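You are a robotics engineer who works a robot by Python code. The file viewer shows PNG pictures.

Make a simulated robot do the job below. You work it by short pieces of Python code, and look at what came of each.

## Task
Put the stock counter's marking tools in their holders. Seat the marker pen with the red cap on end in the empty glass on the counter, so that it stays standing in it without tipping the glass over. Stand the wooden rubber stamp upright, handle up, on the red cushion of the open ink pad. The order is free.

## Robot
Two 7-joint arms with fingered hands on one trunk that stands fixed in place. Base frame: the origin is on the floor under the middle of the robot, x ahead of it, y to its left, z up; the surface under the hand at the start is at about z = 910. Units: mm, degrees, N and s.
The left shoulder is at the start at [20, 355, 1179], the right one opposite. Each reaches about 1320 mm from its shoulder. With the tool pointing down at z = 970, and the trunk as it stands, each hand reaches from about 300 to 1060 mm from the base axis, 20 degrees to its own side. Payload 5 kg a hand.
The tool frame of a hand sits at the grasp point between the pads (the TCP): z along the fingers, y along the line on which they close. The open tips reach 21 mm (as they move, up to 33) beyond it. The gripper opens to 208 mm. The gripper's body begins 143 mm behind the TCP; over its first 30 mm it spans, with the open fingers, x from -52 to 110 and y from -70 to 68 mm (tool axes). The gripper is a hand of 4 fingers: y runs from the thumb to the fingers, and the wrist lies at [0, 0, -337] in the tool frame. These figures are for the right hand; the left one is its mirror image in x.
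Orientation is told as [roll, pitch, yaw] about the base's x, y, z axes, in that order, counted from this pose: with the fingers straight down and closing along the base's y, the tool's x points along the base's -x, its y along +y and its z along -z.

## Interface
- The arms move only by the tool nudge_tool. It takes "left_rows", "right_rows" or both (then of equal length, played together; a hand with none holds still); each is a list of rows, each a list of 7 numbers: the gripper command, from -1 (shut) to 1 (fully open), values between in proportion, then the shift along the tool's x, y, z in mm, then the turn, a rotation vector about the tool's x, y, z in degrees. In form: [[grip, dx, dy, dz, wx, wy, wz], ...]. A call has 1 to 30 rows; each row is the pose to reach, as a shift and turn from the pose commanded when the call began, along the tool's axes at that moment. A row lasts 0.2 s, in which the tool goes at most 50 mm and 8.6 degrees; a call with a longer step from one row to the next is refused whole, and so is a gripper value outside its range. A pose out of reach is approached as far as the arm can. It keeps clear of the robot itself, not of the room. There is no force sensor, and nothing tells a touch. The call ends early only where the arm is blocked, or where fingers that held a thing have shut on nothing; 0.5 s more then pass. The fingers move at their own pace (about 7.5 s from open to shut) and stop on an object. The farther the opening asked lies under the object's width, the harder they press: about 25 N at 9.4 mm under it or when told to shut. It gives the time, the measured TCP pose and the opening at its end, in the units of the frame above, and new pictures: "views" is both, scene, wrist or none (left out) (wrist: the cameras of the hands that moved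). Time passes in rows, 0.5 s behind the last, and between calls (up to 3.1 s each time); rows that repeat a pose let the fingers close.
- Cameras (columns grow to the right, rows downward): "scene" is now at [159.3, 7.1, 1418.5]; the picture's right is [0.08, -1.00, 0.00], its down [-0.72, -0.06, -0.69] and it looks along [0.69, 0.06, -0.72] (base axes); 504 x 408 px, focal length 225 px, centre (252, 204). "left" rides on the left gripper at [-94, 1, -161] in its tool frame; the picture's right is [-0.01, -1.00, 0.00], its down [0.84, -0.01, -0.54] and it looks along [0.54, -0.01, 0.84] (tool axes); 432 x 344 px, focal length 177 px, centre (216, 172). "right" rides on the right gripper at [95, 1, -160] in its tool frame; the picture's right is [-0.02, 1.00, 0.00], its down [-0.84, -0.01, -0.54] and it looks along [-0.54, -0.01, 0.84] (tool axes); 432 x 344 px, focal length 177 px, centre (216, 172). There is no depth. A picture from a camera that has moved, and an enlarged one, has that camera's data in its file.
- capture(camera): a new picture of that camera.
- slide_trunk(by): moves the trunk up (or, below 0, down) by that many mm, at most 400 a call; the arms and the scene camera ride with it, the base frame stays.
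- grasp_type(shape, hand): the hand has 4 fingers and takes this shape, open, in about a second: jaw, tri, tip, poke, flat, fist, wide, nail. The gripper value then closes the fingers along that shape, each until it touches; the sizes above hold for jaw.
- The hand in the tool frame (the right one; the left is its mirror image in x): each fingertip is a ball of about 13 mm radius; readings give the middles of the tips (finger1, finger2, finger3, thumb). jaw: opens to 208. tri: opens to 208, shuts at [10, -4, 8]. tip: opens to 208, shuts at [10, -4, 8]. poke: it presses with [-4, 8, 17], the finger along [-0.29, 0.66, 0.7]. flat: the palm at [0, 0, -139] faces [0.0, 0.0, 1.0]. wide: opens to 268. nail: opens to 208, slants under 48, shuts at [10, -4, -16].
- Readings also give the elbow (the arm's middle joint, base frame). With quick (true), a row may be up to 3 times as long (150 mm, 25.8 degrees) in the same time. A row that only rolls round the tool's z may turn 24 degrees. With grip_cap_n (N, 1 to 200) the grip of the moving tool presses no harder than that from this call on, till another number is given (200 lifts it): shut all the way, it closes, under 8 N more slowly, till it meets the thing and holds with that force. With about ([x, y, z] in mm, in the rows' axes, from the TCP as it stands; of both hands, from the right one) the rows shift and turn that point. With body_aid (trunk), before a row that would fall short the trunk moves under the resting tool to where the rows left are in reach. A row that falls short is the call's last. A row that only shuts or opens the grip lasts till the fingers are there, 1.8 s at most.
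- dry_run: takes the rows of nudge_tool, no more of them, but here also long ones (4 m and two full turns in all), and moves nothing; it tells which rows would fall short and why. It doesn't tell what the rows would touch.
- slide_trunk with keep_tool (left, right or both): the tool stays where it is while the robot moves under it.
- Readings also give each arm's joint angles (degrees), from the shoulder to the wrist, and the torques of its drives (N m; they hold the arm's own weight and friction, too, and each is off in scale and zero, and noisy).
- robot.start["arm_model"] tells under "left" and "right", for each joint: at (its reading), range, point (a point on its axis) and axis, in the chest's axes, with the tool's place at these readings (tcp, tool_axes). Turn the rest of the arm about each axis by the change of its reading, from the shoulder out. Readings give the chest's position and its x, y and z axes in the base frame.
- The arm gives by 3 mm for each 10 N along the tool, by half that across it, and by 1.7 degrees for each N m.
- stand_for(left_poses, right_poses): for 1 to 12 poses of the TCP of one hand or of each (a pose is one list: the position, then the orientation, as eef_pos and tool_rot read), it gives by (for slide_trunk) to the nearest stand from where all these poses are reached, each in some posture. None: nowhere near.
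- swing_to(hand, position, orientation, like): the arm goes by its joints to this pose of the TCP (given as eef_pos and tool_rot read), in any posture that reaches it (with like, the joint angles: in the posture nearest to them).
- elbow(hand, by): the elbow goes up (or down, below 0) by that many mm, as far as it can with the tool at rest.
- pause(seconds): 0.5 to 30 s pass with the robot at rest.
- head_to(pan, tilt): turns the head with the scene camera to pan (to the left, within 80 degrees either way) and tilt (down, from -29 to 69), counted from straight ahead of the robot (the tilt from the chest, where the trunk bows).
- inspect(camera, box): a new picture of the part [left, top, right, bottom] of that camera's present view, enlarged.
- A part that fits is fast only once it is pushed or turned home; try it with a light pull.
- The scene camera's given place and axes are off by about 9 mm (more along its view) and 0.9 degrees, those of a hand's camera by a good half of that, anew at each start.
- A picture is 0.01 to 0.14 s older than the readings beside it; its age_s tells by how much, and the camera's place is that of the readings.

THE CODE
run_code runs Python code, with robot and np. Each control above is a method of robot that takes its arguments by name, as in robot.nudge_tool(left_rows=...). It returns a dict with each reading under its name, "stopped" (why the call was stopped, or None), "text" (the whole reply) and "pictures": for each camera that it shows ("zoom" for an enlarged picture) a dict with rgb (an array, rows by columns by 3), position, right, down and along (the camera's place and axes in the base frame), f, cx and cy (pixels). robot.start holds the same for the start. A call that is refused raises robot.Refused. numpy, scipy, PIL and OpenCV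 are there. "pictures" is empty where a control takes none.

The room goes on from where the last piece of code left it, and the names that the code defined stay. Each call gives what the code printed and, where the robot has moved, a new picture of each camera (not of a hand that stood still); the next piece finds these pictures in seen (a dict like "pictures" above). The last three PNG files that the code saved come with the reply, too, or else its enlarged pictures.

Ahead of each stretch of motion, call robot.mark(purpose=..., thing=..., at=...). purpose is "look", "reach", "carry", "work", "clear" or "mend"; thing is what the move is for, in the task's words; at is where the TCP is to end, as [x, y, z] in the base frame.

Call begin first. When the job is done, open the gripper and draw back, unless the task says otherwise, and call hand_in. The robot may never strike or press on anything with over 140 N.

Request:
begin()

```text
The code runs in /workdir/runs/start0.
time_s: 0.0
left_eef_pos: [445.4, 356.2, 1215.9]
left_tool_rot: [0.0, 0.0, 11.6]
left_width: 207.9
left_shape: jaw
left_fingertips: [[-28.5, 116.5, 7.6], [29.7, 116.5, 8.2], [29.2, -117.5, 8.0], [-29.4, -117.2, 7.5]]
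left_joint angles: [-9.7, 136.1, 40.4, 118.5, -39.2, 86.4, -30.5]
left_joint torques: [27.74, 19.65, 17.99, -18.77, -0.1, -0.16, 0.04]
left_elbow: [116.2, 689.9, 1551.8]
right_eef_pos: [748.9, -215.5, 1092.4]
right_tool_rot: [0.0, 0.0, 11.4]
right_width: 207.8
right_shape: jaw
right_fingertips: [[29.3, 115.7, 8.7], [-28.8, 116.8, 8.7], [-29.6, -115.7, 9.0], [28.6, -117.1, 8.0]]
right_joint angles: [111.7, 29.4, -94.1, 83.2, -72.0, 98.7, 133.2]
right_joint torques: [66.18, -7.16, 34.02, -4.27, -0.27, 0.43, -0.99]
right_elbow: [450.9, -572.4, 1346.4]
trunk travel left (down, up): [-557.0, 64.0]
chest position: [-0.8, -0.3, 1179.0]
chest axes: [[1.0, 0.0, -0.0013], [0.0, 1.0, 0.0], [0.0013, 0.0, 1.0]]
head pan, tilt: [4.6, 46.3]
at 0 s; pictures: scene, right, left
```

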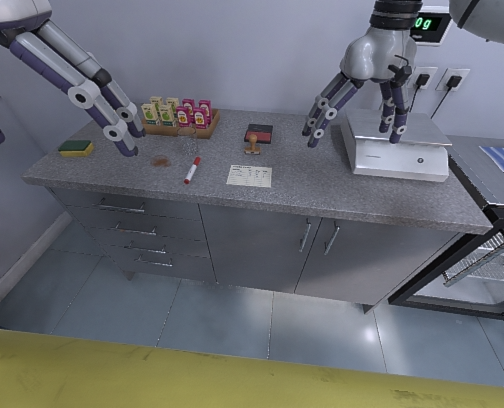

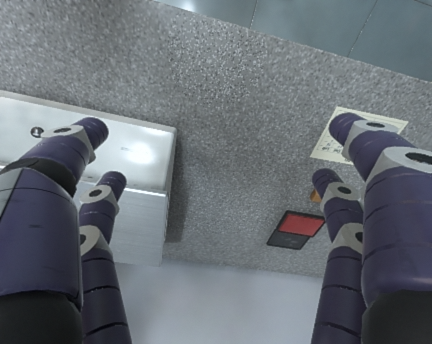

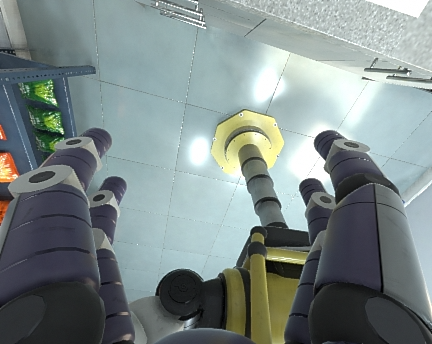

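```python
from PIL import Image
import json
print(robot.start.keys())
for k,v in robot.start['pictures'].items():
    print(k,{a:b for a,b in v.items() if a!='rgb'})
print(robot.start['arm_model'])
z1=robot.inspect(camera='scene',box=[140,90,290,210])['pictures']['zoom']
print({a:b for a,b in z1.items() if a!='rgb'}, z1['rgb'].shape)
z2=robot.inspect(camera='scene',box=[146,118,230,186])['pictures']['zoom']
z3=robot.inspect(camera='scene',box=[216,106,300,174])['pictures']['zoom']
for i,z in enumerate([z1,z2,z3]): Image.fromarray(z['rgb']).save(f'z{i}.png')
```

```text
dict_keys(['stopped', 'text', 'time_s', 'left_eef_pos', 'left_tool_rot', 'left_width', 'left_shape', 'left_fingertips', 'left_joint angles', 'left_joint torques', 'left_elbow', 'right_eef_pos', 'right_tool_rot', 'right_width', 'right_shape', 'right_fingertips', 'right_joint angles', 'right_joint torques', 'right_elbow', 'trunk travel left (down, up)', 'chest position', 'chest axes', 'head pan, tilt', 'pictures', 'arm_model'])
scene {'position': array([ 159.3,    7.1, 1418.5]), 'right': array([ 0.0798, -0.9968,  0.    ]), 'down': array([-0.7211, -0.0577, -0.6905]), 'along': array([ 0.6883,  0.0551, -0.7234]), 'f': 224.7, 'cx': 252.0, 'cy': 204.0, 'age_s': 0.045}
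right {'position': array([ 655.9, -232.7, 1253. ]), 'right': array([-0.1823,  0.9832,  0.0021]), 'down': array([0.828 , 0.1523, 0.5398]), 'along': array([ 0.5304,  0.1002, -0.8418]), 'f': 176.8, 'cx': 216.0, 'cy': 172.0, 'age_s': 0.02}
left {'position': array([ 540.2,  377. , 1375.9]), 'right': array([ 2.134e-01, -9.770e-01,  4.000e-04]), 'down': array([-0.8235, -0.1796,  0.5382]), 'along': array([-0.5257, -0.1152, -0.8428]), 'f': 176.8, 'cx': 216.0, 'cy': 172.0, 'age_s': 0.025}
{'left': {'at': [-9.68, 136.08, 40.44, 118.51, -39.18, 86.37, -30.51], 'range': [[-66.0, 170.0], [-23.0, 147.0], [-147.0, 147.0], [2.0, 144.0], [-164.0, 164.0], [-115.0, 115.0], [-172.0, 172.0]], 'point': [[20.0, 268.6, 0.0], [20.0, 355.3, 0.0], [38.6, 461.4, 108.5], [112.5, 691.4, 373.6], [231.7, 594.2, 393.1], [445.3, 356.9, 373.3], [445.4, 356.9, 318.3]], 'axis': [[0.0, -1.0, 0.0], [0.9857, 0.0, -0.1683], [-0.1212, -0.6937, -0.71], [0.5506, 0.5482, -0.6295], [-0.6679, 0.7417, 0.0617], [0.7431, 0.6691, 0.0013], [-0.0021, 0.0003, 1.0]], 'slides': [False, False, False, False, False, False, False], 'tcp': [446.0, 356.8, 36.2], 'tool_axes': [[-0.98, -0.1991, -0.002], [-0.1991, 0.98, -0.0007], [0.0021, -0.0003, -1.0]]}, 'right': {'at': [111.73, 29.36, -94.09, 83.23, -71.99, 98.66, 133.2], 'range': [[-66.0, 170.0], [-23.0, 147.0], [-147.0, 147.0], [2.0, 144.0], [-164.0, 164.0], [-115.0, 115.0], [-172.0, 172.0]], 'point': [[20.0, -268.6, 0.0], [20.0, -355.3, 0.0], [143.8, -430.3, 49.3], [450.5, -572.8, 168.7], [564.5, -473.5, 203.0], [747.7, -215.9, 251.6], [747.8, -215.8, 196.6]], 'axis': [[0.0, -1.0, 0.0], [0.3702, 0.0, -0.929], [0.8097, -0.4903, 0.3226], [-0.3368, 0.0621, 0.9395], [0.5728, 0.8055, 0.1521], [-0.8148, 0.5797, -0.0013], [0.0019, 0.0004, -1.0]], 'slides': [False, False, False, False, False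, False, False], 'tcp': [748.4, -215.7, -85.5], 'tool_axes': [[-0.9804, -0.1972, -0.002], [-0.1972, 0.9804, 0.0001], [0.0019, 0.0004, -1.0]]}}
{'position': array([ 159.3,    7.1, 1418.5]), 'right': array([ 0.0798, -0.9968,  0.    ]), 'down': array([-0.7211, -0.0577, -0.6905]), 'along': array([ 0.6883,  0.0551, -0.7234]), 'f': 754.9, 'cx': 376.3, 'cy': 385.4, 'age_s': 0.045} (408, 504, 3)
at 0 s; pictures: z0.png, z1.png, z2.png
```

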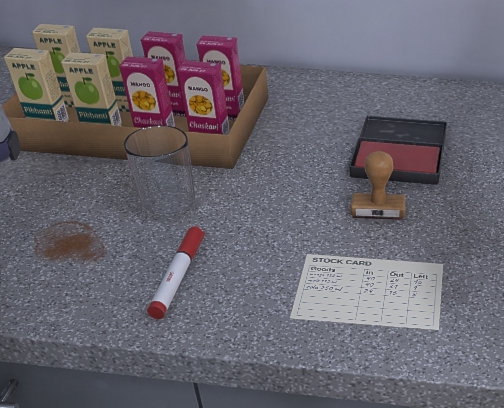

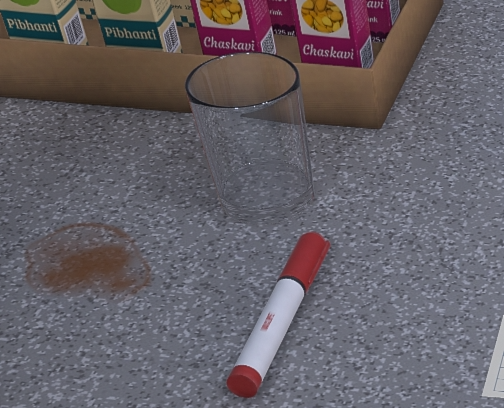

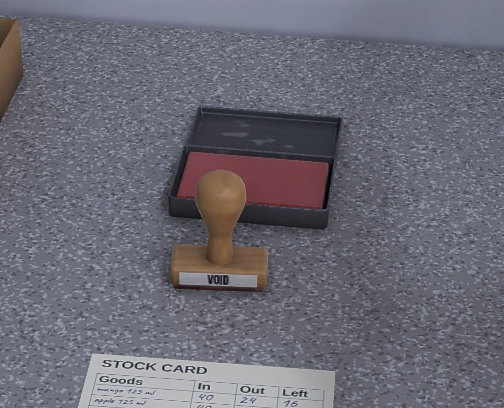

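```python
def ray(p,u,v):
    d=p['along']+p['right']*(u-p['cx'])/p['f']+p['down']*(v-p['cy'])/p['f']
    return np.array(p['position'],float),d/np.linalg.norm(d)
def onz(p,u,v,z):
    o,d=ray(p,u,v); return o+d*(z-o[2])/d[2]
def proj(p,P):
    q=np.array(P,float)-p['position']
    return np.array([p['cx']+p['f']*(q@p['right'])/(q@p['along']),p['cy']+p['f']*(q@p['down'])/(q@p['along'])])
def tri(*rs):
    A=np.zeros((3,3));b=np.zeros(3)
    for o,d in rs:
        M=np.eye(3)-np.outer(d,d);A+=M;b+=M@o
    P=np.linalg.solve(A,b)
    return P,[np.linalg.norm(np.cross(P-o,d)) for o,d in rs]
np.set_printoptions(precision=1,suppress=True)
print('marker cap',onz(z2,316,238,919),'tail',onz(z2,243,382,919),'cap junction',onz(z2,292,283,919))
print('glass base',[onz(z2,*a,910) for a in [(216,195),(315,192),(265,222)]])
for zz in (990,1000,1010): print('rim',[onz(z2,*a,zz) for a in [(186,84),(300,76),(243,108),(243,53)]])
print('stamp base',[onz(z3,*a,910) for a in [(173,289),(266,291)]])
print('pad base',[onz(z3,*a,910) for a in [(169,215),(327,227)]])
print('card',[onz(z1,*a,910) for a in [(307,254),(442,264),(439,330),(290,318)]])
r1=robot.inspect(camera='right',box=[256,176,356,256])['pictures']['zoom']
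r2=robot.inspect(camera='right',box=[300,90,420,186])['pictures']['zoom']
Image.fromarray(r1['rgb']).resize((864,688),Image.LANCZOS).save('r1.png');Image.fromarray(r2['rgb']).resize((864,688),Image.LANCZOS).save('r2.png')
```

```text
marker cap [862.6 268.1 919. ] tail [721.3 275.2 919. ] cap junction [814.7 271.3 919. ]
glass base [array([919. , 352.3, 910. ]), array([927.9, 286.5, 910. ]), array([890.5, 310.7, 910. ])]
rim [array([921.2, 353.9, 990. ]), array([936.9, 284.5, 990. ]), array([895.1, 309.6, 990. ]), array([963.6, 329.2, 990. ])]
rim [array([ 903.4,  345.8, 1000. ]), array([ 918.8,  278. , 1000. ]), array([ 877.9,  302.6, 1000. ]), array([ 944.9,  321.7, 1000. ])]
rim [array([ 885.6,  337.7, 1010. ]), array([ 900.6,  271.5, 1010. ]), array([ 860.7,  295.5, 1010. ]), array([ 926.1,  314.2, 1010. ])]
stamp base [array([913.4,  96. , 910. ]), array([916. ,  34.6, 910. ])]
pad base [array([1004.7,  108.2,  910. ]), array([997.8,  -3.8, 910. ])]
card [array([839.2, 139.2, 910. ]), array([832.9, -11.5, 910. ]), array([724.6, -10.6, 910. ]), array([730.7, 141. , 910. ])]
at 0 s; pictures: r1.png, r2.png
```

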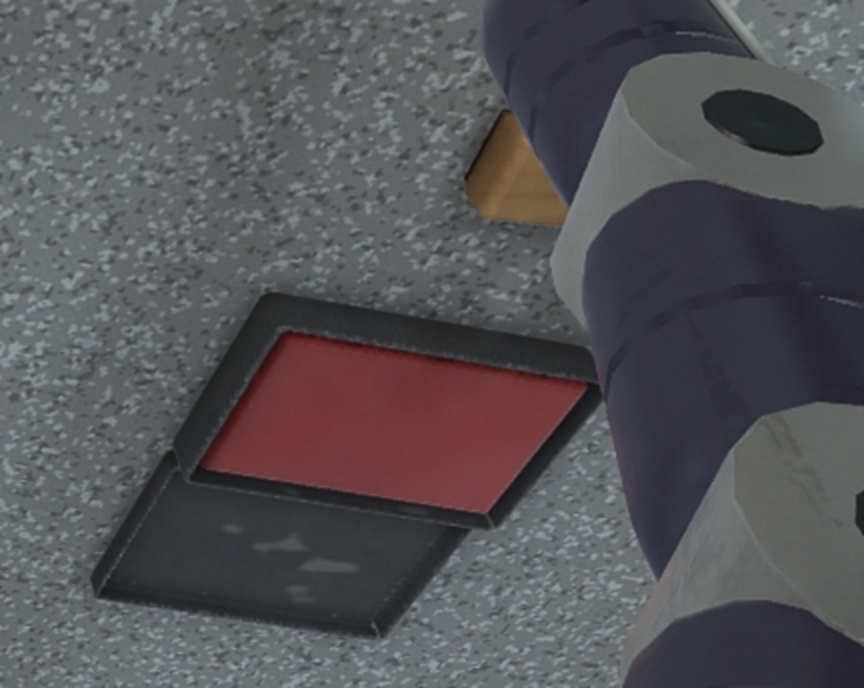

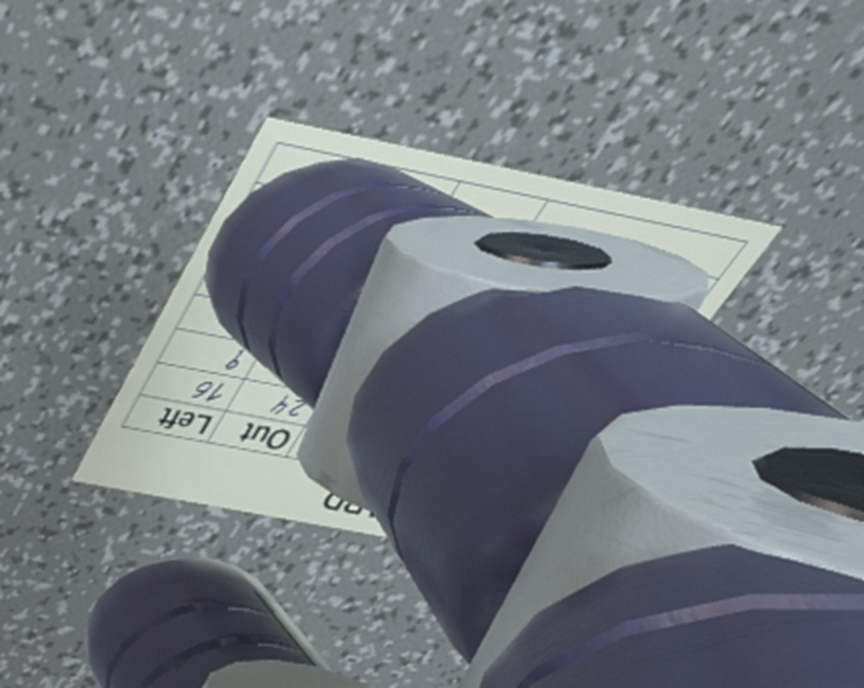

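```python
print(r1['rgb'].shape,r2['rgb'].shape)
for a,b in [((442,264),(73,480)),((439,330),(268,118)),((290,318),(782,228))]:
    print('card',tri(ray(z1,*a),ray(r2,b[0]/2,b[1]/2)),onz(z1,*a,910),onz(r2,b[0]/2,b[1]/2,910))
z4=robot.inspect(camera='scene',box=[238,120,280,158])['pictures']['zoom']
print(z4['rgb'].shape)
Image.fromarray(z4['rgb']).resize((1008,816),Image.LANCZOS).save('z4.png')
Image.fromarray(z2['rgb']).resize((1008,816),Image.LANCZOS).save('z2b.png')
z5=robot.inspect(camera='scene',box=[280,10,460,160])['pictures']['zoom']
Image.fromarray(z5['rgb']).resize((1008,816),Image.LANCZOS).save('z5.png')
```

```text
(344, 432, 3) (344, 432, 3)
card (array([787.4, -13. , 940.1]), [np.float64(4.382665316050678), np.float64(4.382665316050728)]) [832.9 -11.5 910. ] [796.4   3.1 910. ]
card (array([687.8, -12.3, 939.3]), [np.float64(3.935367304607499), np.float64(3.935367304607449)]) [724.6 -10.6 910. ] [688.4   3.8 910. ]
card (array([689. , 128.9, 941.3]), [np.float64(5.215857384106654), np.float64(5.215857384106425)]) [730.7 141.  910. ] [689.3 157.5 910. ]
(408, 504, 3)
at 0 s; pictures: z4.png, z2b.png, z5.png
```

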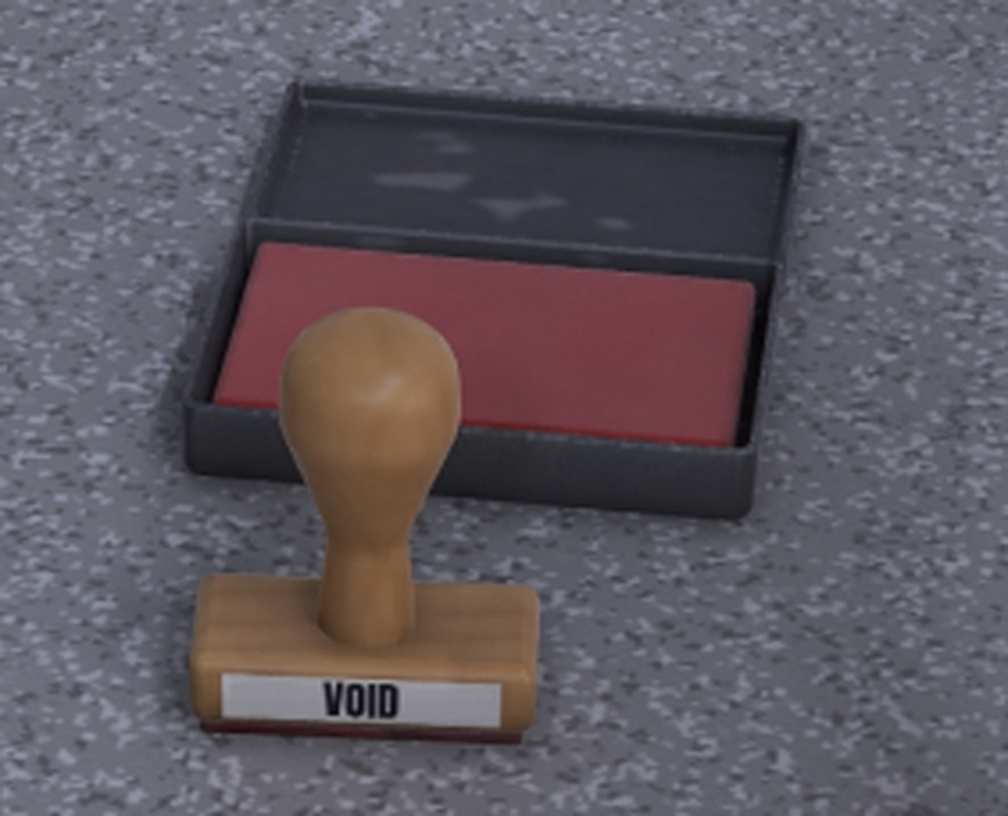

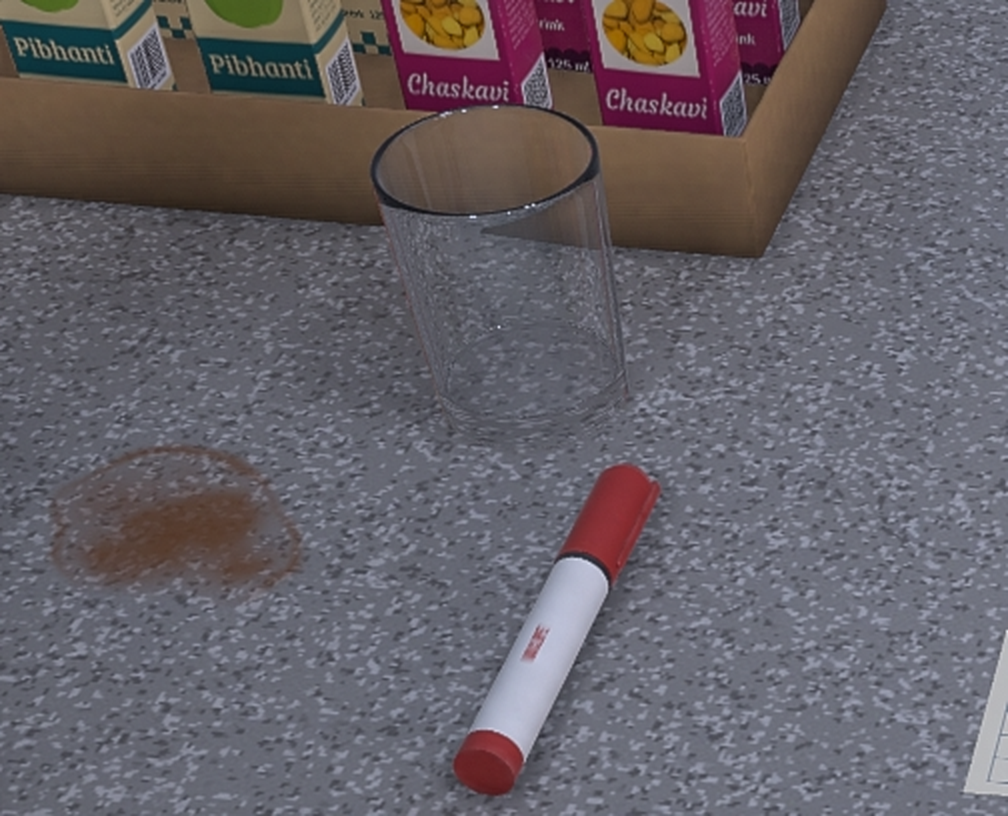

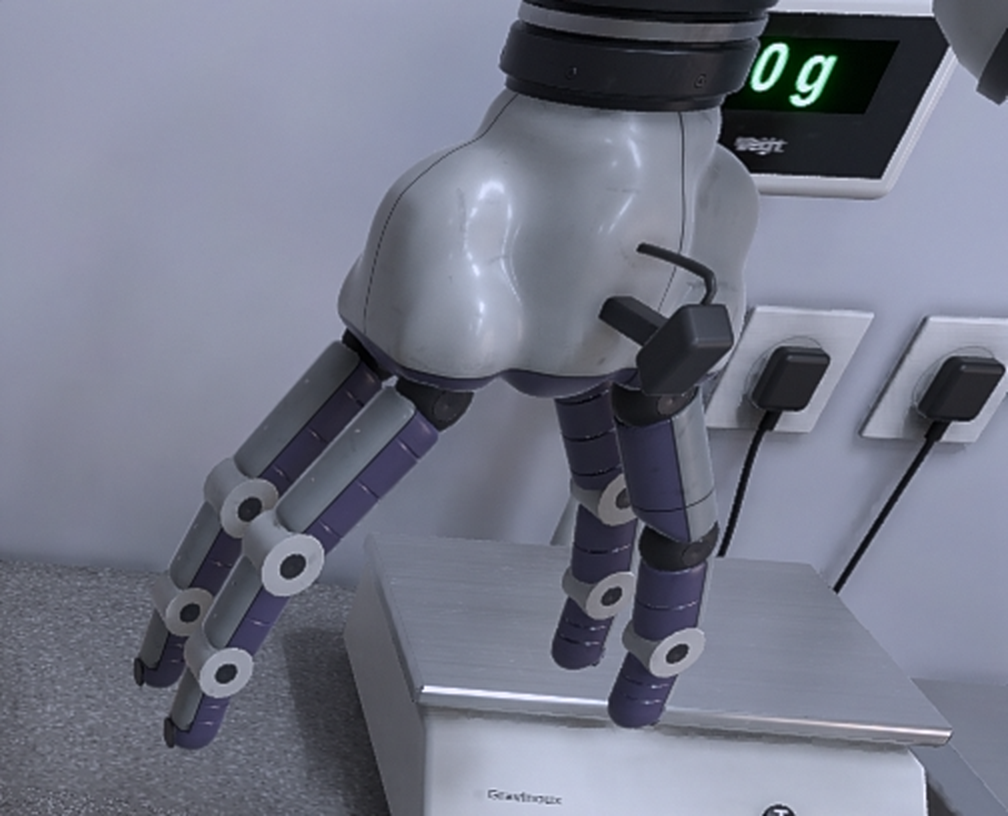

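```python
import cv2
from scipy.spatial.transform import Rotation as Rot, Slerp
R0=np.diag([-1.,1,-1])
def Rof(rpy): return Rot.from_euler('xyz',rpy,degrees=True).as_matrix()@R0
def rpyof(R): return Rot.from_matrix(R@R0).as_euler('xyz',degrees=True)
def pose(r,h): return np.array(r[h+'_eef_pos'],float),Rof(r[h+'_tool_rot'])
def tipsW(r,h):
    p,R=pose(r,h); return p+np.array(r[h+'_fingertips'])@R.T
def overlay(p,balls=(),pts=(),name='o.png',s=2,lines=()):
    im=cv2.resize(np.ascontiguousarray(p['rgb']),None,fx=s,fy=s,interpolation=cv2.INTER_CUBIC)
    for C,r in balls:
        d=np.array(C)-p['position'];L=np.linalg.norm(d);d/=L
        a=np.cross(d,[0.3,0.5,0.8]);a/=np.linalg.norm(a);b=np.cross(d,a)
        q=np.array([proj(p,C+r*(a*np.cos(t)+b*np.sin(t))) for t in np.linspace(0,2*np.pi,40)])*s
        if np.abs(q).max()<1e4: cv2.polylines(im,[(q*16).astype(np.int32)],True,(0,255,0),1,cv2.LINE_AA,4)
    for P in pts:
        q=proj(p,P)*s
        if np.abs(q).max()<1e4: cv2.drawMarker(im,(int(round(q[0])),int(round(q[1]))),(255,255,0),cv2.MARKER_CROSS,9,1)
    for Ls in lines:
        q=np.array([proj(p,P) for P in Ls])*s
        if np.abs(q).max()<1e4: cv2.polylines(im,[(q*16).astype(np.int32)],False,(0,255,255),1,cv2.LINE_AA,4)
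    if name: Image.fromarray(im).save(name)
    return im
S=robot.start
sa=robot.inspect(camera='scene',box=[296,76,416,173])['pictures']['zoom']
sb=robot.inspect(camera='scene',box=[90,100,174,168])['pictures']['zoom']
overlay(sa,[(c,13) for c in tipsW(S,'right')],name='a.png')
overlay(sb,[(c,13) for c in tipsW(S,'left')],name='b.png')
overlay(S['pictures']['right'],[(c,13) for c in tipsW(S,'right')],name='c.png',s=3)
print([proj(sa,c)*2 for c in tipsW(S,'right')],[proj(sb,c)*2 for c in tipsW(S,'left')],[proj(S['pictures']['right'],c)*3 for c in tipsW(S,'right')])
```

```text
[array([120.9, 608.4]), array([ 67.3, 515.5]), array([708.4, 474.5]), array([803.3, 559.2])] [array([-1225.3,   595.5]), array([-1538.1,   855.6]), array([402.3, 718. ]), array([505.7, 483.9])] [array([992.1, 401.8]), array([945.4, 543.5]), array([356.8, 552.9]), array([297.2, 415.5])]
at 0 s; pictures: a.png, b.png, c.png
```

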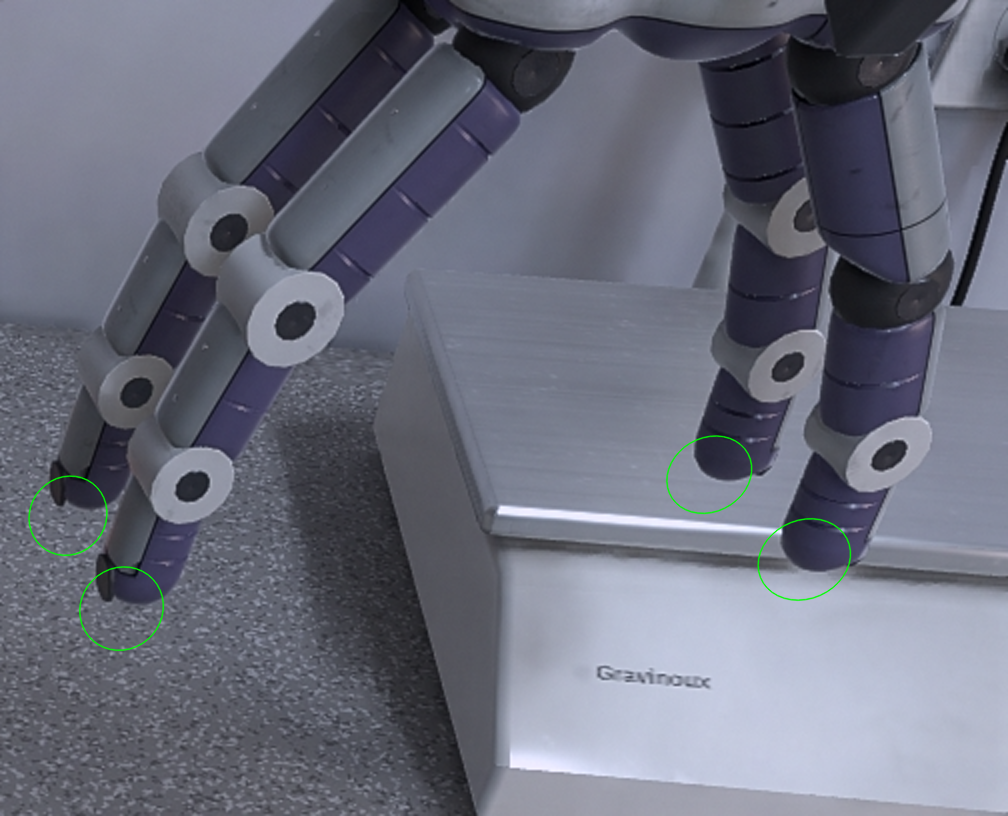

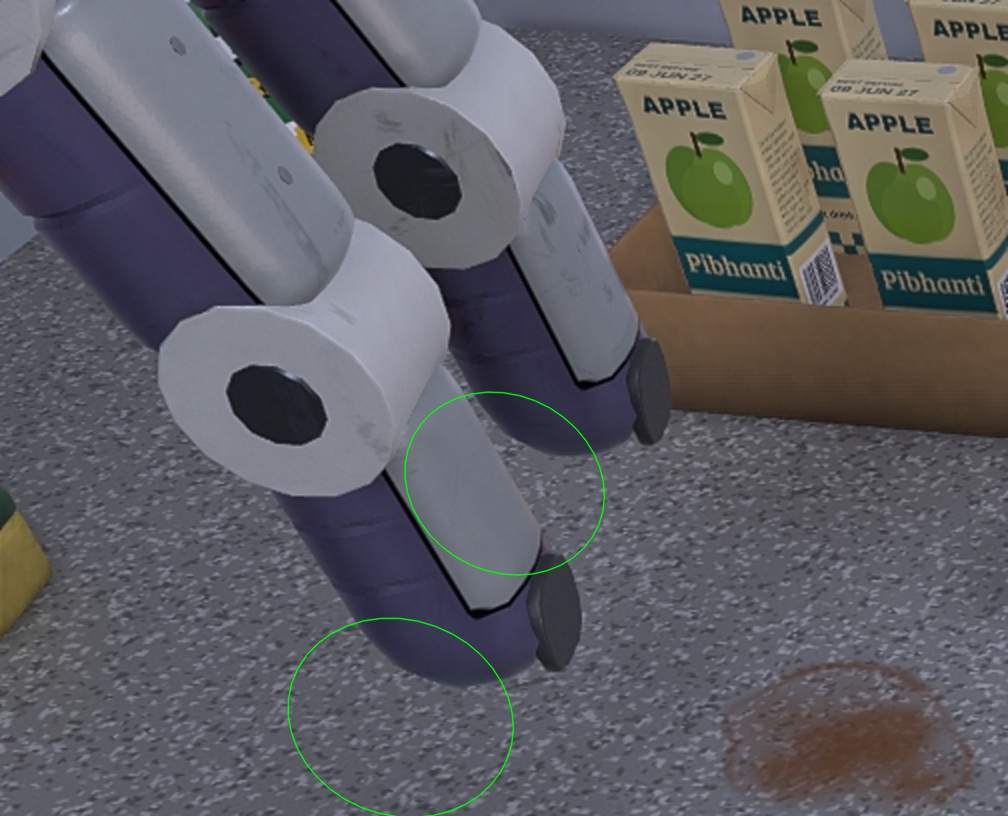

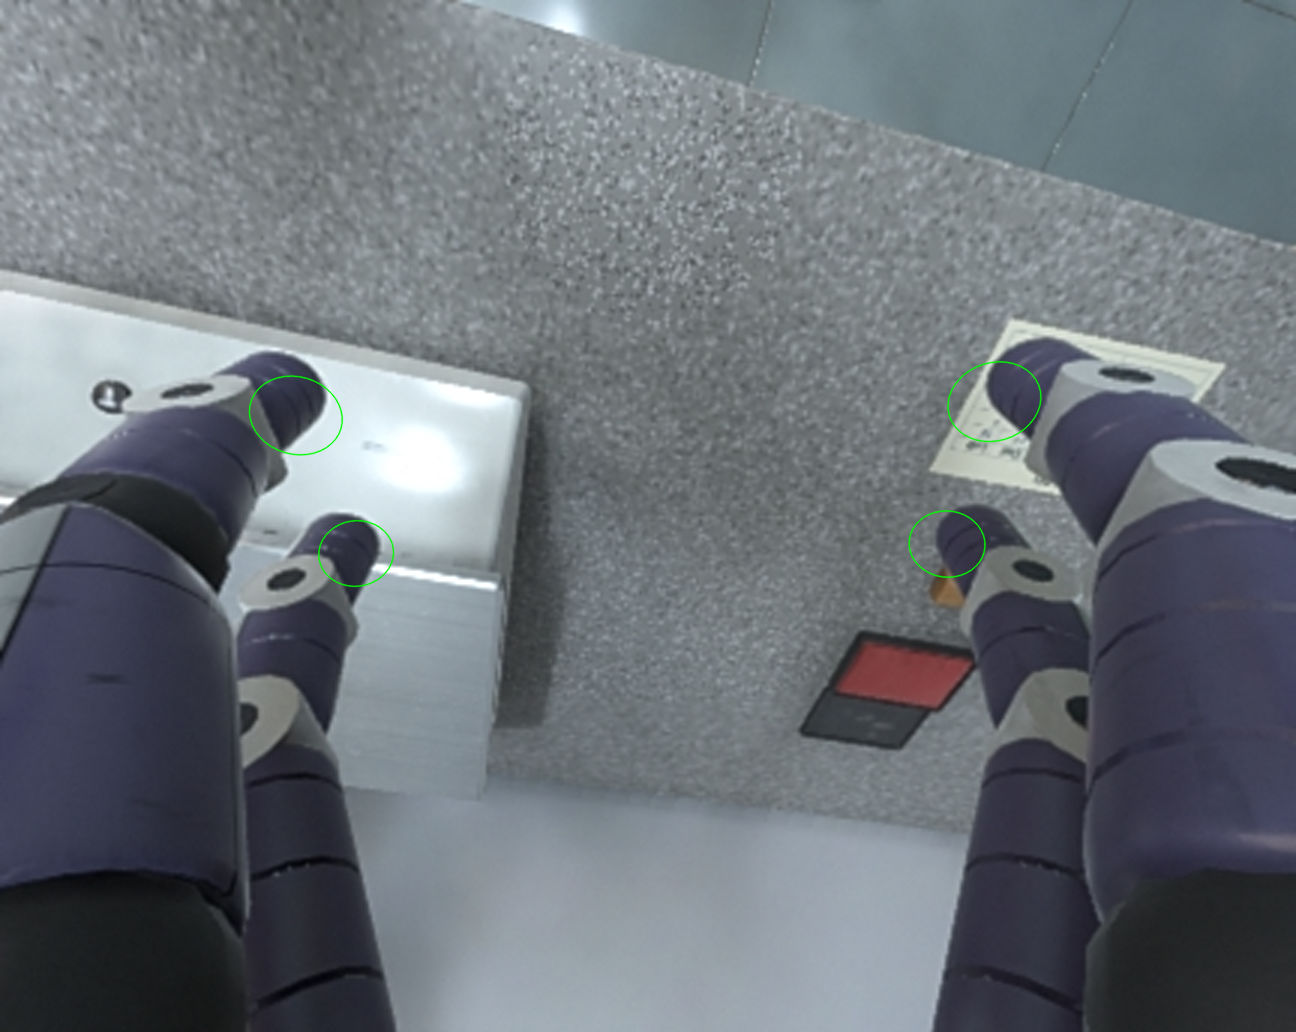

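```python
def zoom(cam,cx,cy,w):
    W,H=(504,408) if cam=='scene' else (432,344)
    h=w*H/W
    l=min(max(cx-w/2,0),W-w);t=min(max(cy-h/2,0),H-h)
    return robot.inspect(camera=cam,box=[int(round(l)),int(round(t)),int(round(l+w)),int(round(t+h))])['pictures']['zoom']
def save(p,name,s=2): Image.fromarray(cv2.resize(np.ascontiguousarray(p['rgb']),None,fx=s,fy=s,interpolation=cv2.INTER_CUBIC)).save(name)
ra=zoom('right',100,158,120);rb=zoom('right',338,155,120)
la=zoom('left',100,165,120);lb=zoom('left',325,165,120)
ims=[overlay(p,[(c,13) for c in tipsW(S,h)],name=None) for p,h in [(ra,'right'),(rb,'right'),(la,'left'),(lb,'left')]]
Image.fromarray(np.hstack(ims[:2])).save('a.png');Image.fromarray(np.hstack(ims[2:])).save('b.png')
for zz in (910,922,935):
    print(zz,'stamp corner',onz(r1,467/2,180/2,zz),'cushion',[onz(r1,a/2,b/2,zz+14) for a,b in [(287,333),(586,383),(486,513),(200,468)]])
    print('  scene',[onz(z4,a/2,b/2,zz+14) for a,b in [(732,440),(216,399),(262,243),(754,283)]])
```

```text
910 stamp corner [902.7  56.6 910. ] cushion [array([959.2,  19.1, 924. ]), array([963.1, 120. , 924. ]), array([1027.1,  118.8,  924. ]), array([1022.8,   16. ,  924. ])]
  scene [array([1000.4,    0.8,  924. ]), array([1007.5,  102.1,  924. ]), array([1069.2,   98.8,  924. ]), array([1061. ,   -2.1,  924. ])]
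922 stamp corner [894.1  46.5 922. ] cushion [array([948.2,   9.9, 936. ]), array([951.9, 107.1, 936. ]), array([1013.6,  106. ,  936. ]), array([1009.4,    7. ,  936. ])]
  scene [array([979.9,   0.9, 936. ]), array([986.9,  99.8, 936. ]), array([1047.1,   96.5,  936. ]), array([1039.1,   -1.9,  936. ])]
935 stamp corner [884.7  35.5 935. ] cushion [array([936.2,  -0. , 949. ]), array([939.8,  93.2, 949. ]), array([998.9,  92.1, 949. ]), array([994.9,  -2.9, 949. ])]
  scene [array([957.8,   1.1, 949. ]), array([964.6,  97.3, 949. ]), array([1023.2,   94.1,  949. ]), array([1015.4,   -1.7,  949. ])]
at 0 s; pictures: a.png, b.png
```

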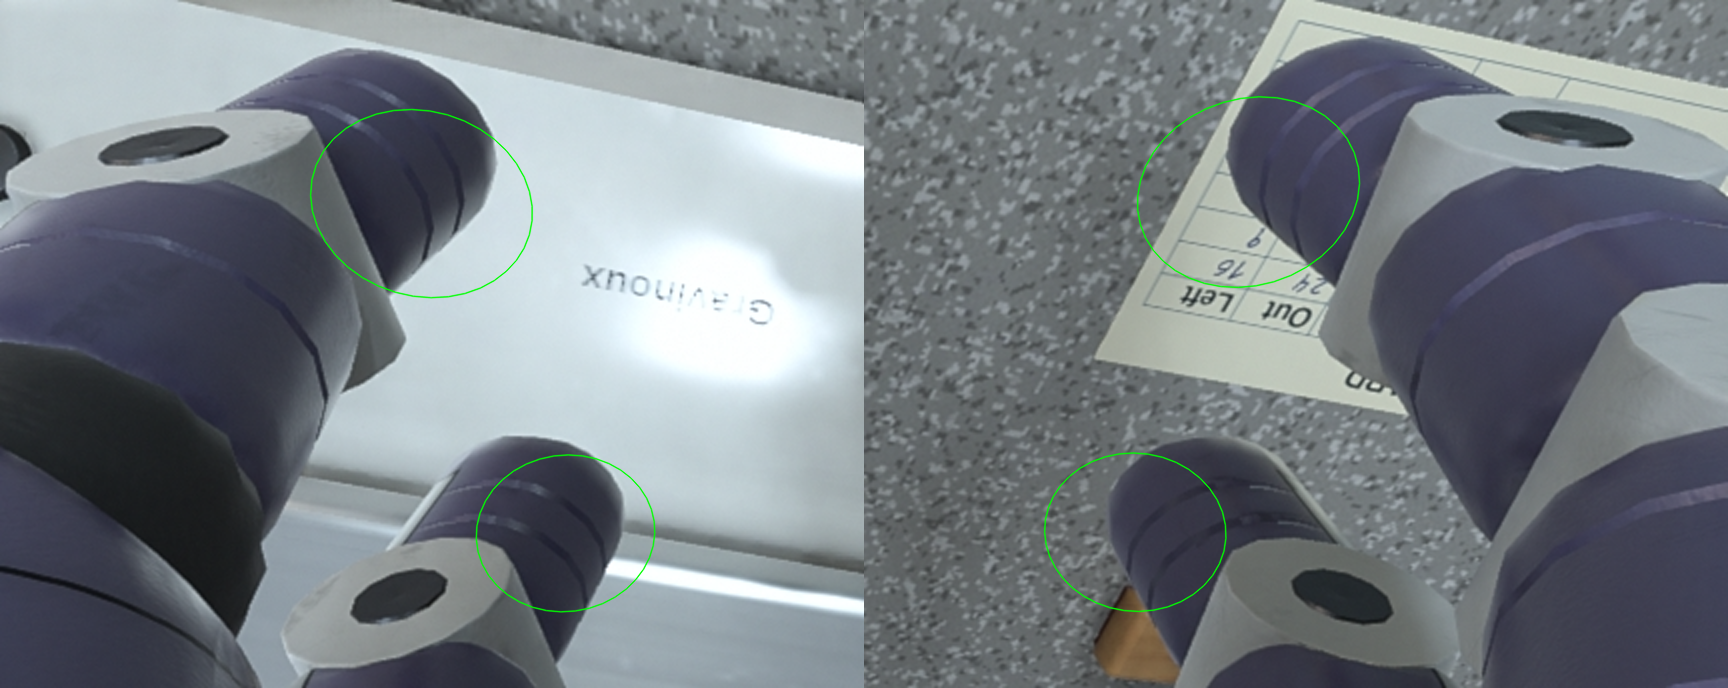

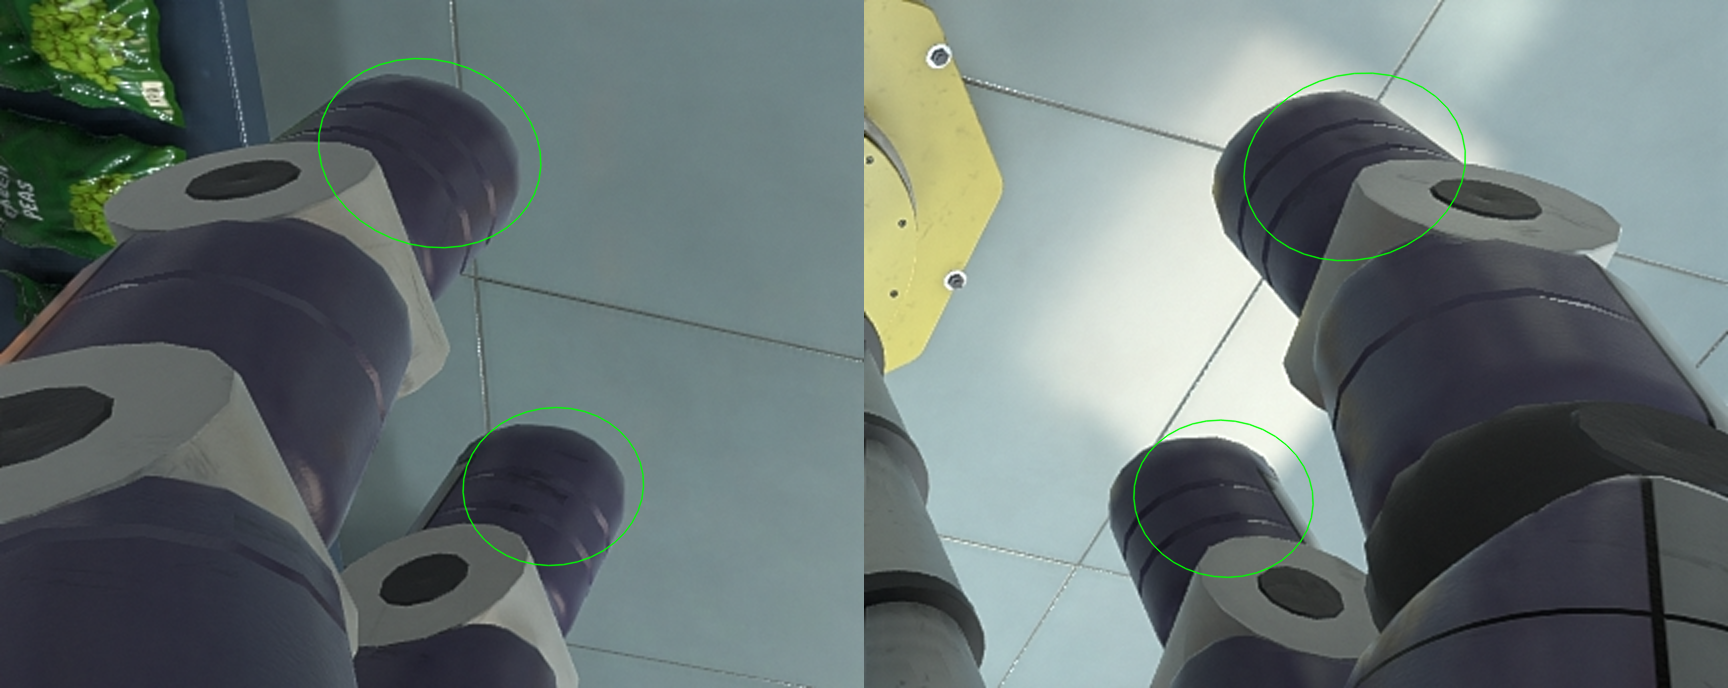

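```python
from scipy.optimize import least_squares
CAMS=['scene','right','left']
X=np.zeros(22);X[21]=920
def corr(cam,p,x=None):
    x=X if x is None else x
    i=CAMS.index(cam)*7
    Rc=np.array([p['right'],p['down'],p['along']],float).T
    U,_,Vt=np.linalg.svd(Rc);Rc=U@Vt
    R2=Rc@Rot.from_rotvec(np.radians(x[i+3:i+6])).as_matrix()
    q=dict(p);q['position']=np.array(p['position'],float)+Rc@x[i:i+3]
    q['right'],q['down'],q['along']=R2.T;q['f']=p['f']*(1+x[i+6]/100)
    return q
def rays(p,uv):
    uv=np.atleast_2d(np.array(uv,float))
    d=p['along']+np.outer((uv[:,0]-p['cx'])/p['f'],p['right'])+np.outer((uv[:,1]-p['cy'])/p['f'],p['down'])
    return p['position'],d/np.linalg.norm(d,axis=1)[:,None]
def onzs(p,uv,z):
    o,d=rays(p,uv);return o+d*((z-o[2])/d[:,2])[:,None]
def projs(p,P):
    q=np.array(P,float)-p['position'];w=q@p['along']
    return np.stack([p['cx']+p['f']*(q@p['right'])/w,p['cy']+p['f']*(q@p['down'])/w],-1)
TR,TL=tipsW(S,'right'),tipsW(S,'left')
def A2(l,dx=0): return (np.array(l,float)-[dx,0])/2
SIL=[('right',ra,TR[3],A2([(360,48),(400,54),(440,73),(475,104),(492,140),(495,165),(488,195)])),
('right',ra,TR[2],A2([(530,436),(570,443),(605,467),(622,497),(621,530)])),
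('right',rb,TR[0],A2([(1375,37),(1330,42),(1290,60),(1250,93),(1230,130),(1228,155),(1236,185)],864)),
('right',rb,TR[1],A2([(1205,436),(1165,443),(1130,463),(1111,495),(1110,525)],864)),
('left',la,TL[0],A2([(390,74),(430,79),(470,98),(502,128),(517,165),(515,195)])),
('left',la,TL[1],A2([(530,425),(570,431),(603,452),(623,485),(622,515)])),
('left',lb,TL[3],A2([(1345,91),(1305,95),(1265,113),(1230,145),(1213,180),(1218,215)],864)),
('left',lb,TL[2],A2([(1200,437),(1165,441),(1135,457),(1113,485),(1111,515)],864)),
('scene',sa,TR[0],A2([(135,603),(155,599),(170,587),(120,599)])),
('scene',sa,TR[1],A2([(85,509),(103,506),(117,494),(70,504)])),
('scene',sa,TR[2],A2([(694,445),(700,465),(715,477),(732,480),(750,476)])),
('scene',sa,TR[3],A2([(782,530),(787,552),(803,566),(823,571),(845,566)])),
('scene',sb,TL[2],A2([(375,632),(400,661),(430,679),(462,686),(495,680),(525,665)])),
('scene',sb,TL[3],A2([(490,410),(515,435),(545,451),(578,456),(610,448),(630,435)]))]
TIES=[('scene',z1,np.array([(442,264),(439,330),(290,318)],float),'right',r2,A2([(73,480),(268,118),(782,228)]))]
FREE=[]
def resid(x,detail=False):
    r=[];det=[]
    for cam,p,C,uv in SIL:
        o,d=rays(corr(cam,p,x),uv)
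        e=np.linalg.norm(np.cross(C-o,d),axis=1)-12.7
        r.append(e/0.7/np.sqrt(len(e)/2));det.append(e)
    for ca,pa,ua,cb,pb,ub in TIES:
        e=(onzs(corr(ca,pa,x),ua,x[21])-onzs(corr(cb,pb,x),ub,x[21]))[:,:2]
        r.append(e.ravel()/0.6/max(1,np.sqrt(len(e)/4)));det.append(np.r_[len(e),e.mean(0),e.std(0)])
    for obs in FREE:
        P,e=tri(*[ray(corr(c,p,x),*uv) for c,p,uv in obs]);r.append(np.array(e)/0.7);det.append(np.r_[P,e])
    sg=np.array([6,6,14,.7,.7,.7,.5]+[3.5,3.5,8,.4,.4,.4,.5]*2+[12])
    x0=np.zeros(22);x0[21]=910
    r.append((x-x0)/sg)
    return det if detail else np.concatenate(r)
def solve(show=True):
    global X
    s=least_squares(resid,X,loss='soft_l1',f_scale=2);X=s.x
    sd=np.sqrt(np.diag(np.linalg.inv(s.jac.T@s.jac)))
    with np.printoptions(precision=2):
        print(X[:21].reshape(3,7),'zc',round(X[21],1),'+-',round(sd[21],1),'cost',round(s.cost,1))
    if show:
        for d in resid(X,True): print(d)
X[1]=6;X[9]=10
solve()
def ortho(p,x0,x1,y0,y1,z,res):
    xs=np.arange(x0,x1,res);ys=np.arange(y0,y1,res)
    G=np.stack(list(np.meshgrid(xs,ys,indexing='ij'))+[np.full((len(xs),len(ys)),z)],-1)
    uv=projs(p,G).astype(np.float32)-0.5
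    ok=((G-p['position'])@p['along'])>1
    uv[~ok]=-10
    g=cv2.cvtColor(np.ascontiguousarray(p['rgb']),cv2.COLOR_RGB2GRAY).astype(np.float32)
    im=cv2.remap(g,uv[...,0],uv[...,1],cv2.INTER_CUBIC,borderValue=0)
    H,W=g.shape
    m=(uv[...,0]>2)&(uv[...,0]<W-3)&(uv[...,1]>2)&(uv[...,1]<H-3)
    return im,m
def match(ca,pa,cb,pb,box,res=0.7,half=20,sr=14,thr=0.55,blur=1.0):
    A,B=corr(ca,pa),corr(cb,pb);z=X[21]
    ia,ma=ortho(A,*box,z,res);ib,mb=ortho(B,*box,z,res)
    f=lambda i:np.clip(cv2.GaussianBlur(i,(0,0),blur/res)-cv2.GaussianBlur(i,(0,0),4/res),-15,15)
    ia,ib=f(ia),f(ib);h=int(half/res);s=int(sr/res);ua=[];ub=[];dd=[]
    for i in range(h+s,ia.shape[0]-h-s,h):
        for j in range(h+s,ia.shape[1]-h-s,h):
            if not(ma[i-h:i+h+1,j-h:j+h+1].all() and mb[i-h:i+h+1,j-h:j+h+1].all()): continue
            c=cv2.matchTemplate(ib[i-h-s:i+h+s+1,j-h-s:j+h+s+1],ia[i-h:i+h+1,j-h:j+h+1],cv2.TM_CCOEFF_NORMED)
            a,b=np.unravel_index(c.argmax(),c.shape)
            if c[a,b]<thr or a in(0,2*s) or b in (0,2*s): continue
            c2=c.copy();k=int(3.5/res);c2[max(0,a-k):a+k+1,max(0,b-k):b+k+1]=0
            if c2.max()>0.7*c[a,b]: continue
            da=0.5*(c[a-1,b]-c[a+1,b])/(c[a-1,b]-2*c[a,b]+c[a+1,b]);db=0.5*(c[a,b-1]-c[a,b+1])/(c[a,b-1]-2*c[a,b]+c[a,b+1])
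            P=np.array([box[0]+i*res,box[2]+j*res,z]);D=np.array([a-s+da,b-s+db,0])*res
            ua.append(projs(A,P));ub.append(projs(B,P+D));dd.append(D[:2])
    if len(dd)<2: return None
    dd=np.array(dd);k=np.linalg.norm(dd-np.median(dd,0),axis=1)<4
    print('match',k.sum(),'of',len(dd),np.median(dd,0),dd[k].std(0) if k.sum() else '')
    if k.sum()<2: return None
    return (ca,pa,np.array(ua)[k],cb,pb,np.array(ub)[k])
def zoomat(cam,P,w,full):
    u=proj(corr(cam,full),P);return zoom(cam,u[0],u[1],w)
for P in [(690,-80),(840,-80),(980,-100),(690,-250),(690,-420),(660,120)]:
    P3=[*P,X[21]]
    a=zoomat('scene',P3,84,S['pictures']['scene']);b=zoomat('right',P3,120,S['pictures']['right'])
    m=match('scene',a,'right',b,(P[0]-130,P[0]+130,P[1]-130,P[1]+130))
    if m: TIES.append(m)
solve()
```

```text
[[-0.29  8.65 -6.48 -0.91 -0.35 -1.21  0.09]
 [-1.76  3.21 14.63 -0.04 -0.28 -0.29  0.08]
 [ 2.89 -1.67 -1.1   0.18  0.18  0.   -0.01]] zc 907.7 +- 1.5 cost 14.4
[0.4 0.5 0.6 0.9 0.8 0.7 0.5]
[-0.7 -0.7 -0.6 -0.4 -0.4]
[ 0.5  0.4  0.2  0.1  0.  -0.3 -0.7]
[-0.1  0.1  0.5  0.5  0.2]
[ 0.6  0.4  0.1  0.1  0.  -0.2]
[-0.3 -0.4 -0.3  0.2  0.3]
[ 0.4  0.2 -0.1  0.1  0.5  0.2]
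[-0.3 -0.3 -0.2  0.2 -0. ]
[-0.3 -0.7 -1.  -0. ]
[-0.2 -0.3 -0.9 -0.1]
[-0.2 -0.6 -0.4 -0.1  0.2]
[-0.1 -0.   0.3  0.9  1.2]
[-0.6 -0.1  0.2  0.3 -0.2 -0.5]
[-0.3  0.   0.4  0.6  0.4  0.3]
[ 3.  -0.  -0.   0.4  0.7]
match 43 of 43 [0.2 0.3] [0.2 0.1]
match 84 of 84 [ 1.3 -0.1] [0.4 0.1]
match 78 of 78 [ 2.3 -0.4] [0.6 0.2]
match 37 of 37 [0.4 0.4] [0.2 0.2]
match 28 of 28 [0.7 0.1] [0.2 0.3]
match 19 of 19 [-0.1 -0. ] [0.1 0.1]
[[-4.78 10.42 -3.2  -0.66  0.01 -1.07  0.08]
 [-1.51  3.53 14.67  0.06 -0.39 -0.06  0.03]
 [ 2.89 -1.67 -1.1   0.18  0.18  0.   -0.01]] zc 908.7 +- 0.8 cost 18.8
[0.8 1.  1.  1.  0.8 0.6 0.3]
[-0.2 -0.4 -0.6 -0.5 -0.7]
[-0.  -0.1 -0.3 -0.2 -0.1 -0.3 -0.5]
[-0.6 -0.3  0.4  0.6  0.5]
[ 0.6  0.4  0.1  0.1  0.  -0.2]
[-0.3 -0.4 -0.3  0.2  0.3]
[ 0.4  0.2 -0.1  0.1  0.5  0.2]
[-0.3 -0.3 -0.2  0.2 -0. ]
[-0.4 -1.1 -1.6  0.1]
[-0.4 -0.6 -1.2 -0.3]
[-0.6 -1.  -0.8 -0.3  0.2]
[-0.1 -0.1  0.3  0.9  1.1]
[-0.7  0.   0.5  0.7  0.3  0. ]
[-0.3  0.3  0.8  1.1  1.   0.9]
[ 3.   0.3 -0.   0.2  0.7]
[43.   0.  -0.   0.1  0.1]
[84.  -0.1  0.1  0.1  0.1]
[78.  -0.2  0.2  0.1  0.1]
[37.  -0.  -0.1  0.1  0. ]
[28.  -0.1 -0.1  0.   0. ]
[19.   0.1  0.   0.2  0. ]
at 0 s; pictures: 024_zoom.png, 025_zoom.png, 026_zoom.png
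```

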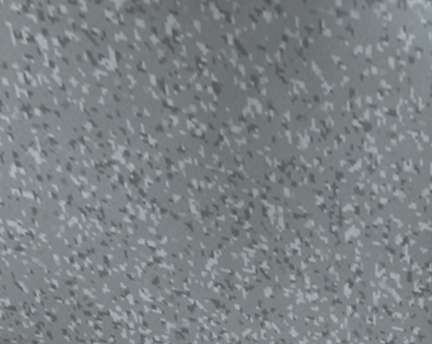

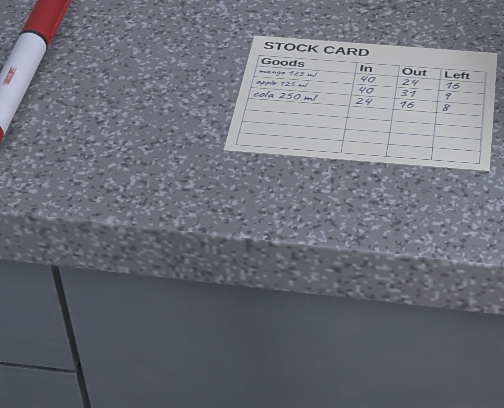

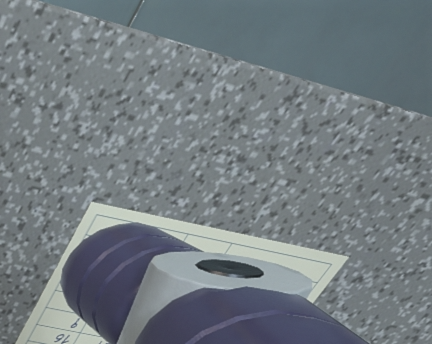

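```python
zc=X[21]
Z1,Z2,Z4=[corr('scene',p) for p in (z1,z2,z4)];R1=corr('right',r1)
print('card',[onz(Z1,*a,zc) for a in [(307,254),(442,264),(439,330),(290,318)]])
cs=[]
for a,b in zip([(287,333),(586,383),(486,513),(200,468)],[(732,440),(216,399),(262,243),(754,283)]):
    P,e=tri(ray(R1,a[0]/2,a[1]/2),ray(Z4,b[0]/2,b[1]/2));cs.append(P);print('cushion',P,np.array(e))
print(np.mean(cs,0))
print('stamp rubber front',onzs(Z4,A2([(202,731),(520,743)]),zc))
for h in (18,20,22): print('block top',h,onzs(Z4,A2([(194,655),(538,668),(538,588),(204,575)]),zc+h))
for h in (55,60,65,70): print('bulb',h,onz(Z4,371/2,396/2,zc+h))
print('marker',onzs(Z2,A2([(484,768),(585,575),(626,490)]),zc+9))
print('marker width',onzs(Z2,A2([(512,645),(565,670),(583,502),(637,530)]),zc+9))
print('glass base',onzs(Z2,A2([(438,405),(470,437),(530,445),(590,428),(630,385)]),zc))
def fitcirc(P):
    s=least_squares(lambda c:np.linalg.norm(P[:,:2]-c[:2],axis=1)-c[2],[*P[:,:2].mean(0),30]);return s.x,np.abs(s.fun).max()
print(fitcirc(onzs(Z2,A2([(438,405),(470,437),(530,445),(590,428),(630,385)]),zc)))
rimuv=A2([(371,172),(385,203),(430,215),(480,217),(540,207),(585,183),(600,155),(585,124),(540,106),(490,103),(430,115),(390,140)])
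for h in (80,85,90,95,100): print(h,fitcirc(onzs(Z2,rimuv,zc+h)))
print('tray',onzs(Z2,A2([(760,256),(0,192)]),zc))
for h in (80,90,100):print('carton top',onzs(Z1,[(178,70),(211,72),(222,62)],zc+h))
```

```text
card [array([805.4, 141.7, 908.7]), array([804. ,  -5.3, 908.7]), array([699.2,  -5.9, 908.7]), array([700.8, 142.4, 908.7])]
cushion [961.2   8.7 923.6] [0.8 0.8]
cushion [966.1 107.1 922.4] [1. 1.]
cushion [1027.3  105.1  922. ] [0.1 0.1]
cushion [1024.8    7.   921. ] [0.2 0.2]
[994.8  57.  922.3]
stamp rubber front [[878.9 100.2 908.7]
 [881.6  43.  908.7]]
block top 18 [[875.8 101.1 926.7]
 [878.6  40.3 926.7]
 [903.9  42.  926.7]
 [901.2 102.3 926.7]]
block top 20 [[872.8 100.8 928.7]
 [875.6  40.1 928.7]
 [900.8  41.8 928.7]
 [898.2 101.9 928.7]]
block top 22 [[869.8 100.4 930.7]
 [872.6  40.  930.7]
 [897.7  41.7 930.7]
 [895.1 101.5 930.7]]
bulb 55 [903.2  72.7 963.7]
bulb 60 [894.8  72.  968.7]
bulb 65 [886.4  71.4 973.7]
bulb 70 [878.   70.7 978.7]
marker [[686.3 272.6 917.7]
 [773.5 267.9 917.7]
 [816.3 266.7 917.7]]
marker width [[739.2 280.1 917.7]
 [729.8 261.9 917.7]
 [808.8 278.1 917.7]
 [796.8 258.2 917.7]]
glass base [[867.1 343.5 908.7]
 [850.8 328.  908.7]
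 [848.7 307.8 908.7]
 [860.  291.3 908.7]
 [885.2 284.8 908.7]]
(array([878.9, 315.1,  30.8]), np.float64(0.4007388650671757))
80 (array([882.6, 315.8,  34.6]), np.float64(1.5770865197443982))
85 (array([873.9, 312.2,  34.2]), np.float64(1.5585289691021416))
90 (array([865.3, 308.6,  33.8]), np.float64(1.5399714185215458))
95 (array([856.7, 305. ,  33.4]), np.float64(1.521413867731475))
100 (array([848. , 301.4,  33. ]), np.float64(1.5028563170164446))
tray [[967.6 260.1 908.7]
 [978.5 537.4 908.7]]
carton top [[1054.8  339.2  988.7]
 [1054.3  297.2  988.7]
 [1083.7  290.2  988.7]]
carton top [[1033.5  331.5  998.7]
 [1033.   290.4  998.7]
 [1061.7  283.6  998.7]]
carton top [[1012.2  323.8 1008.7]
 [1011.7  283.7 1008.7]
 [1039.7  277.  1008.7]]
at 0 s; pictures: none, as the robot has not moved
```

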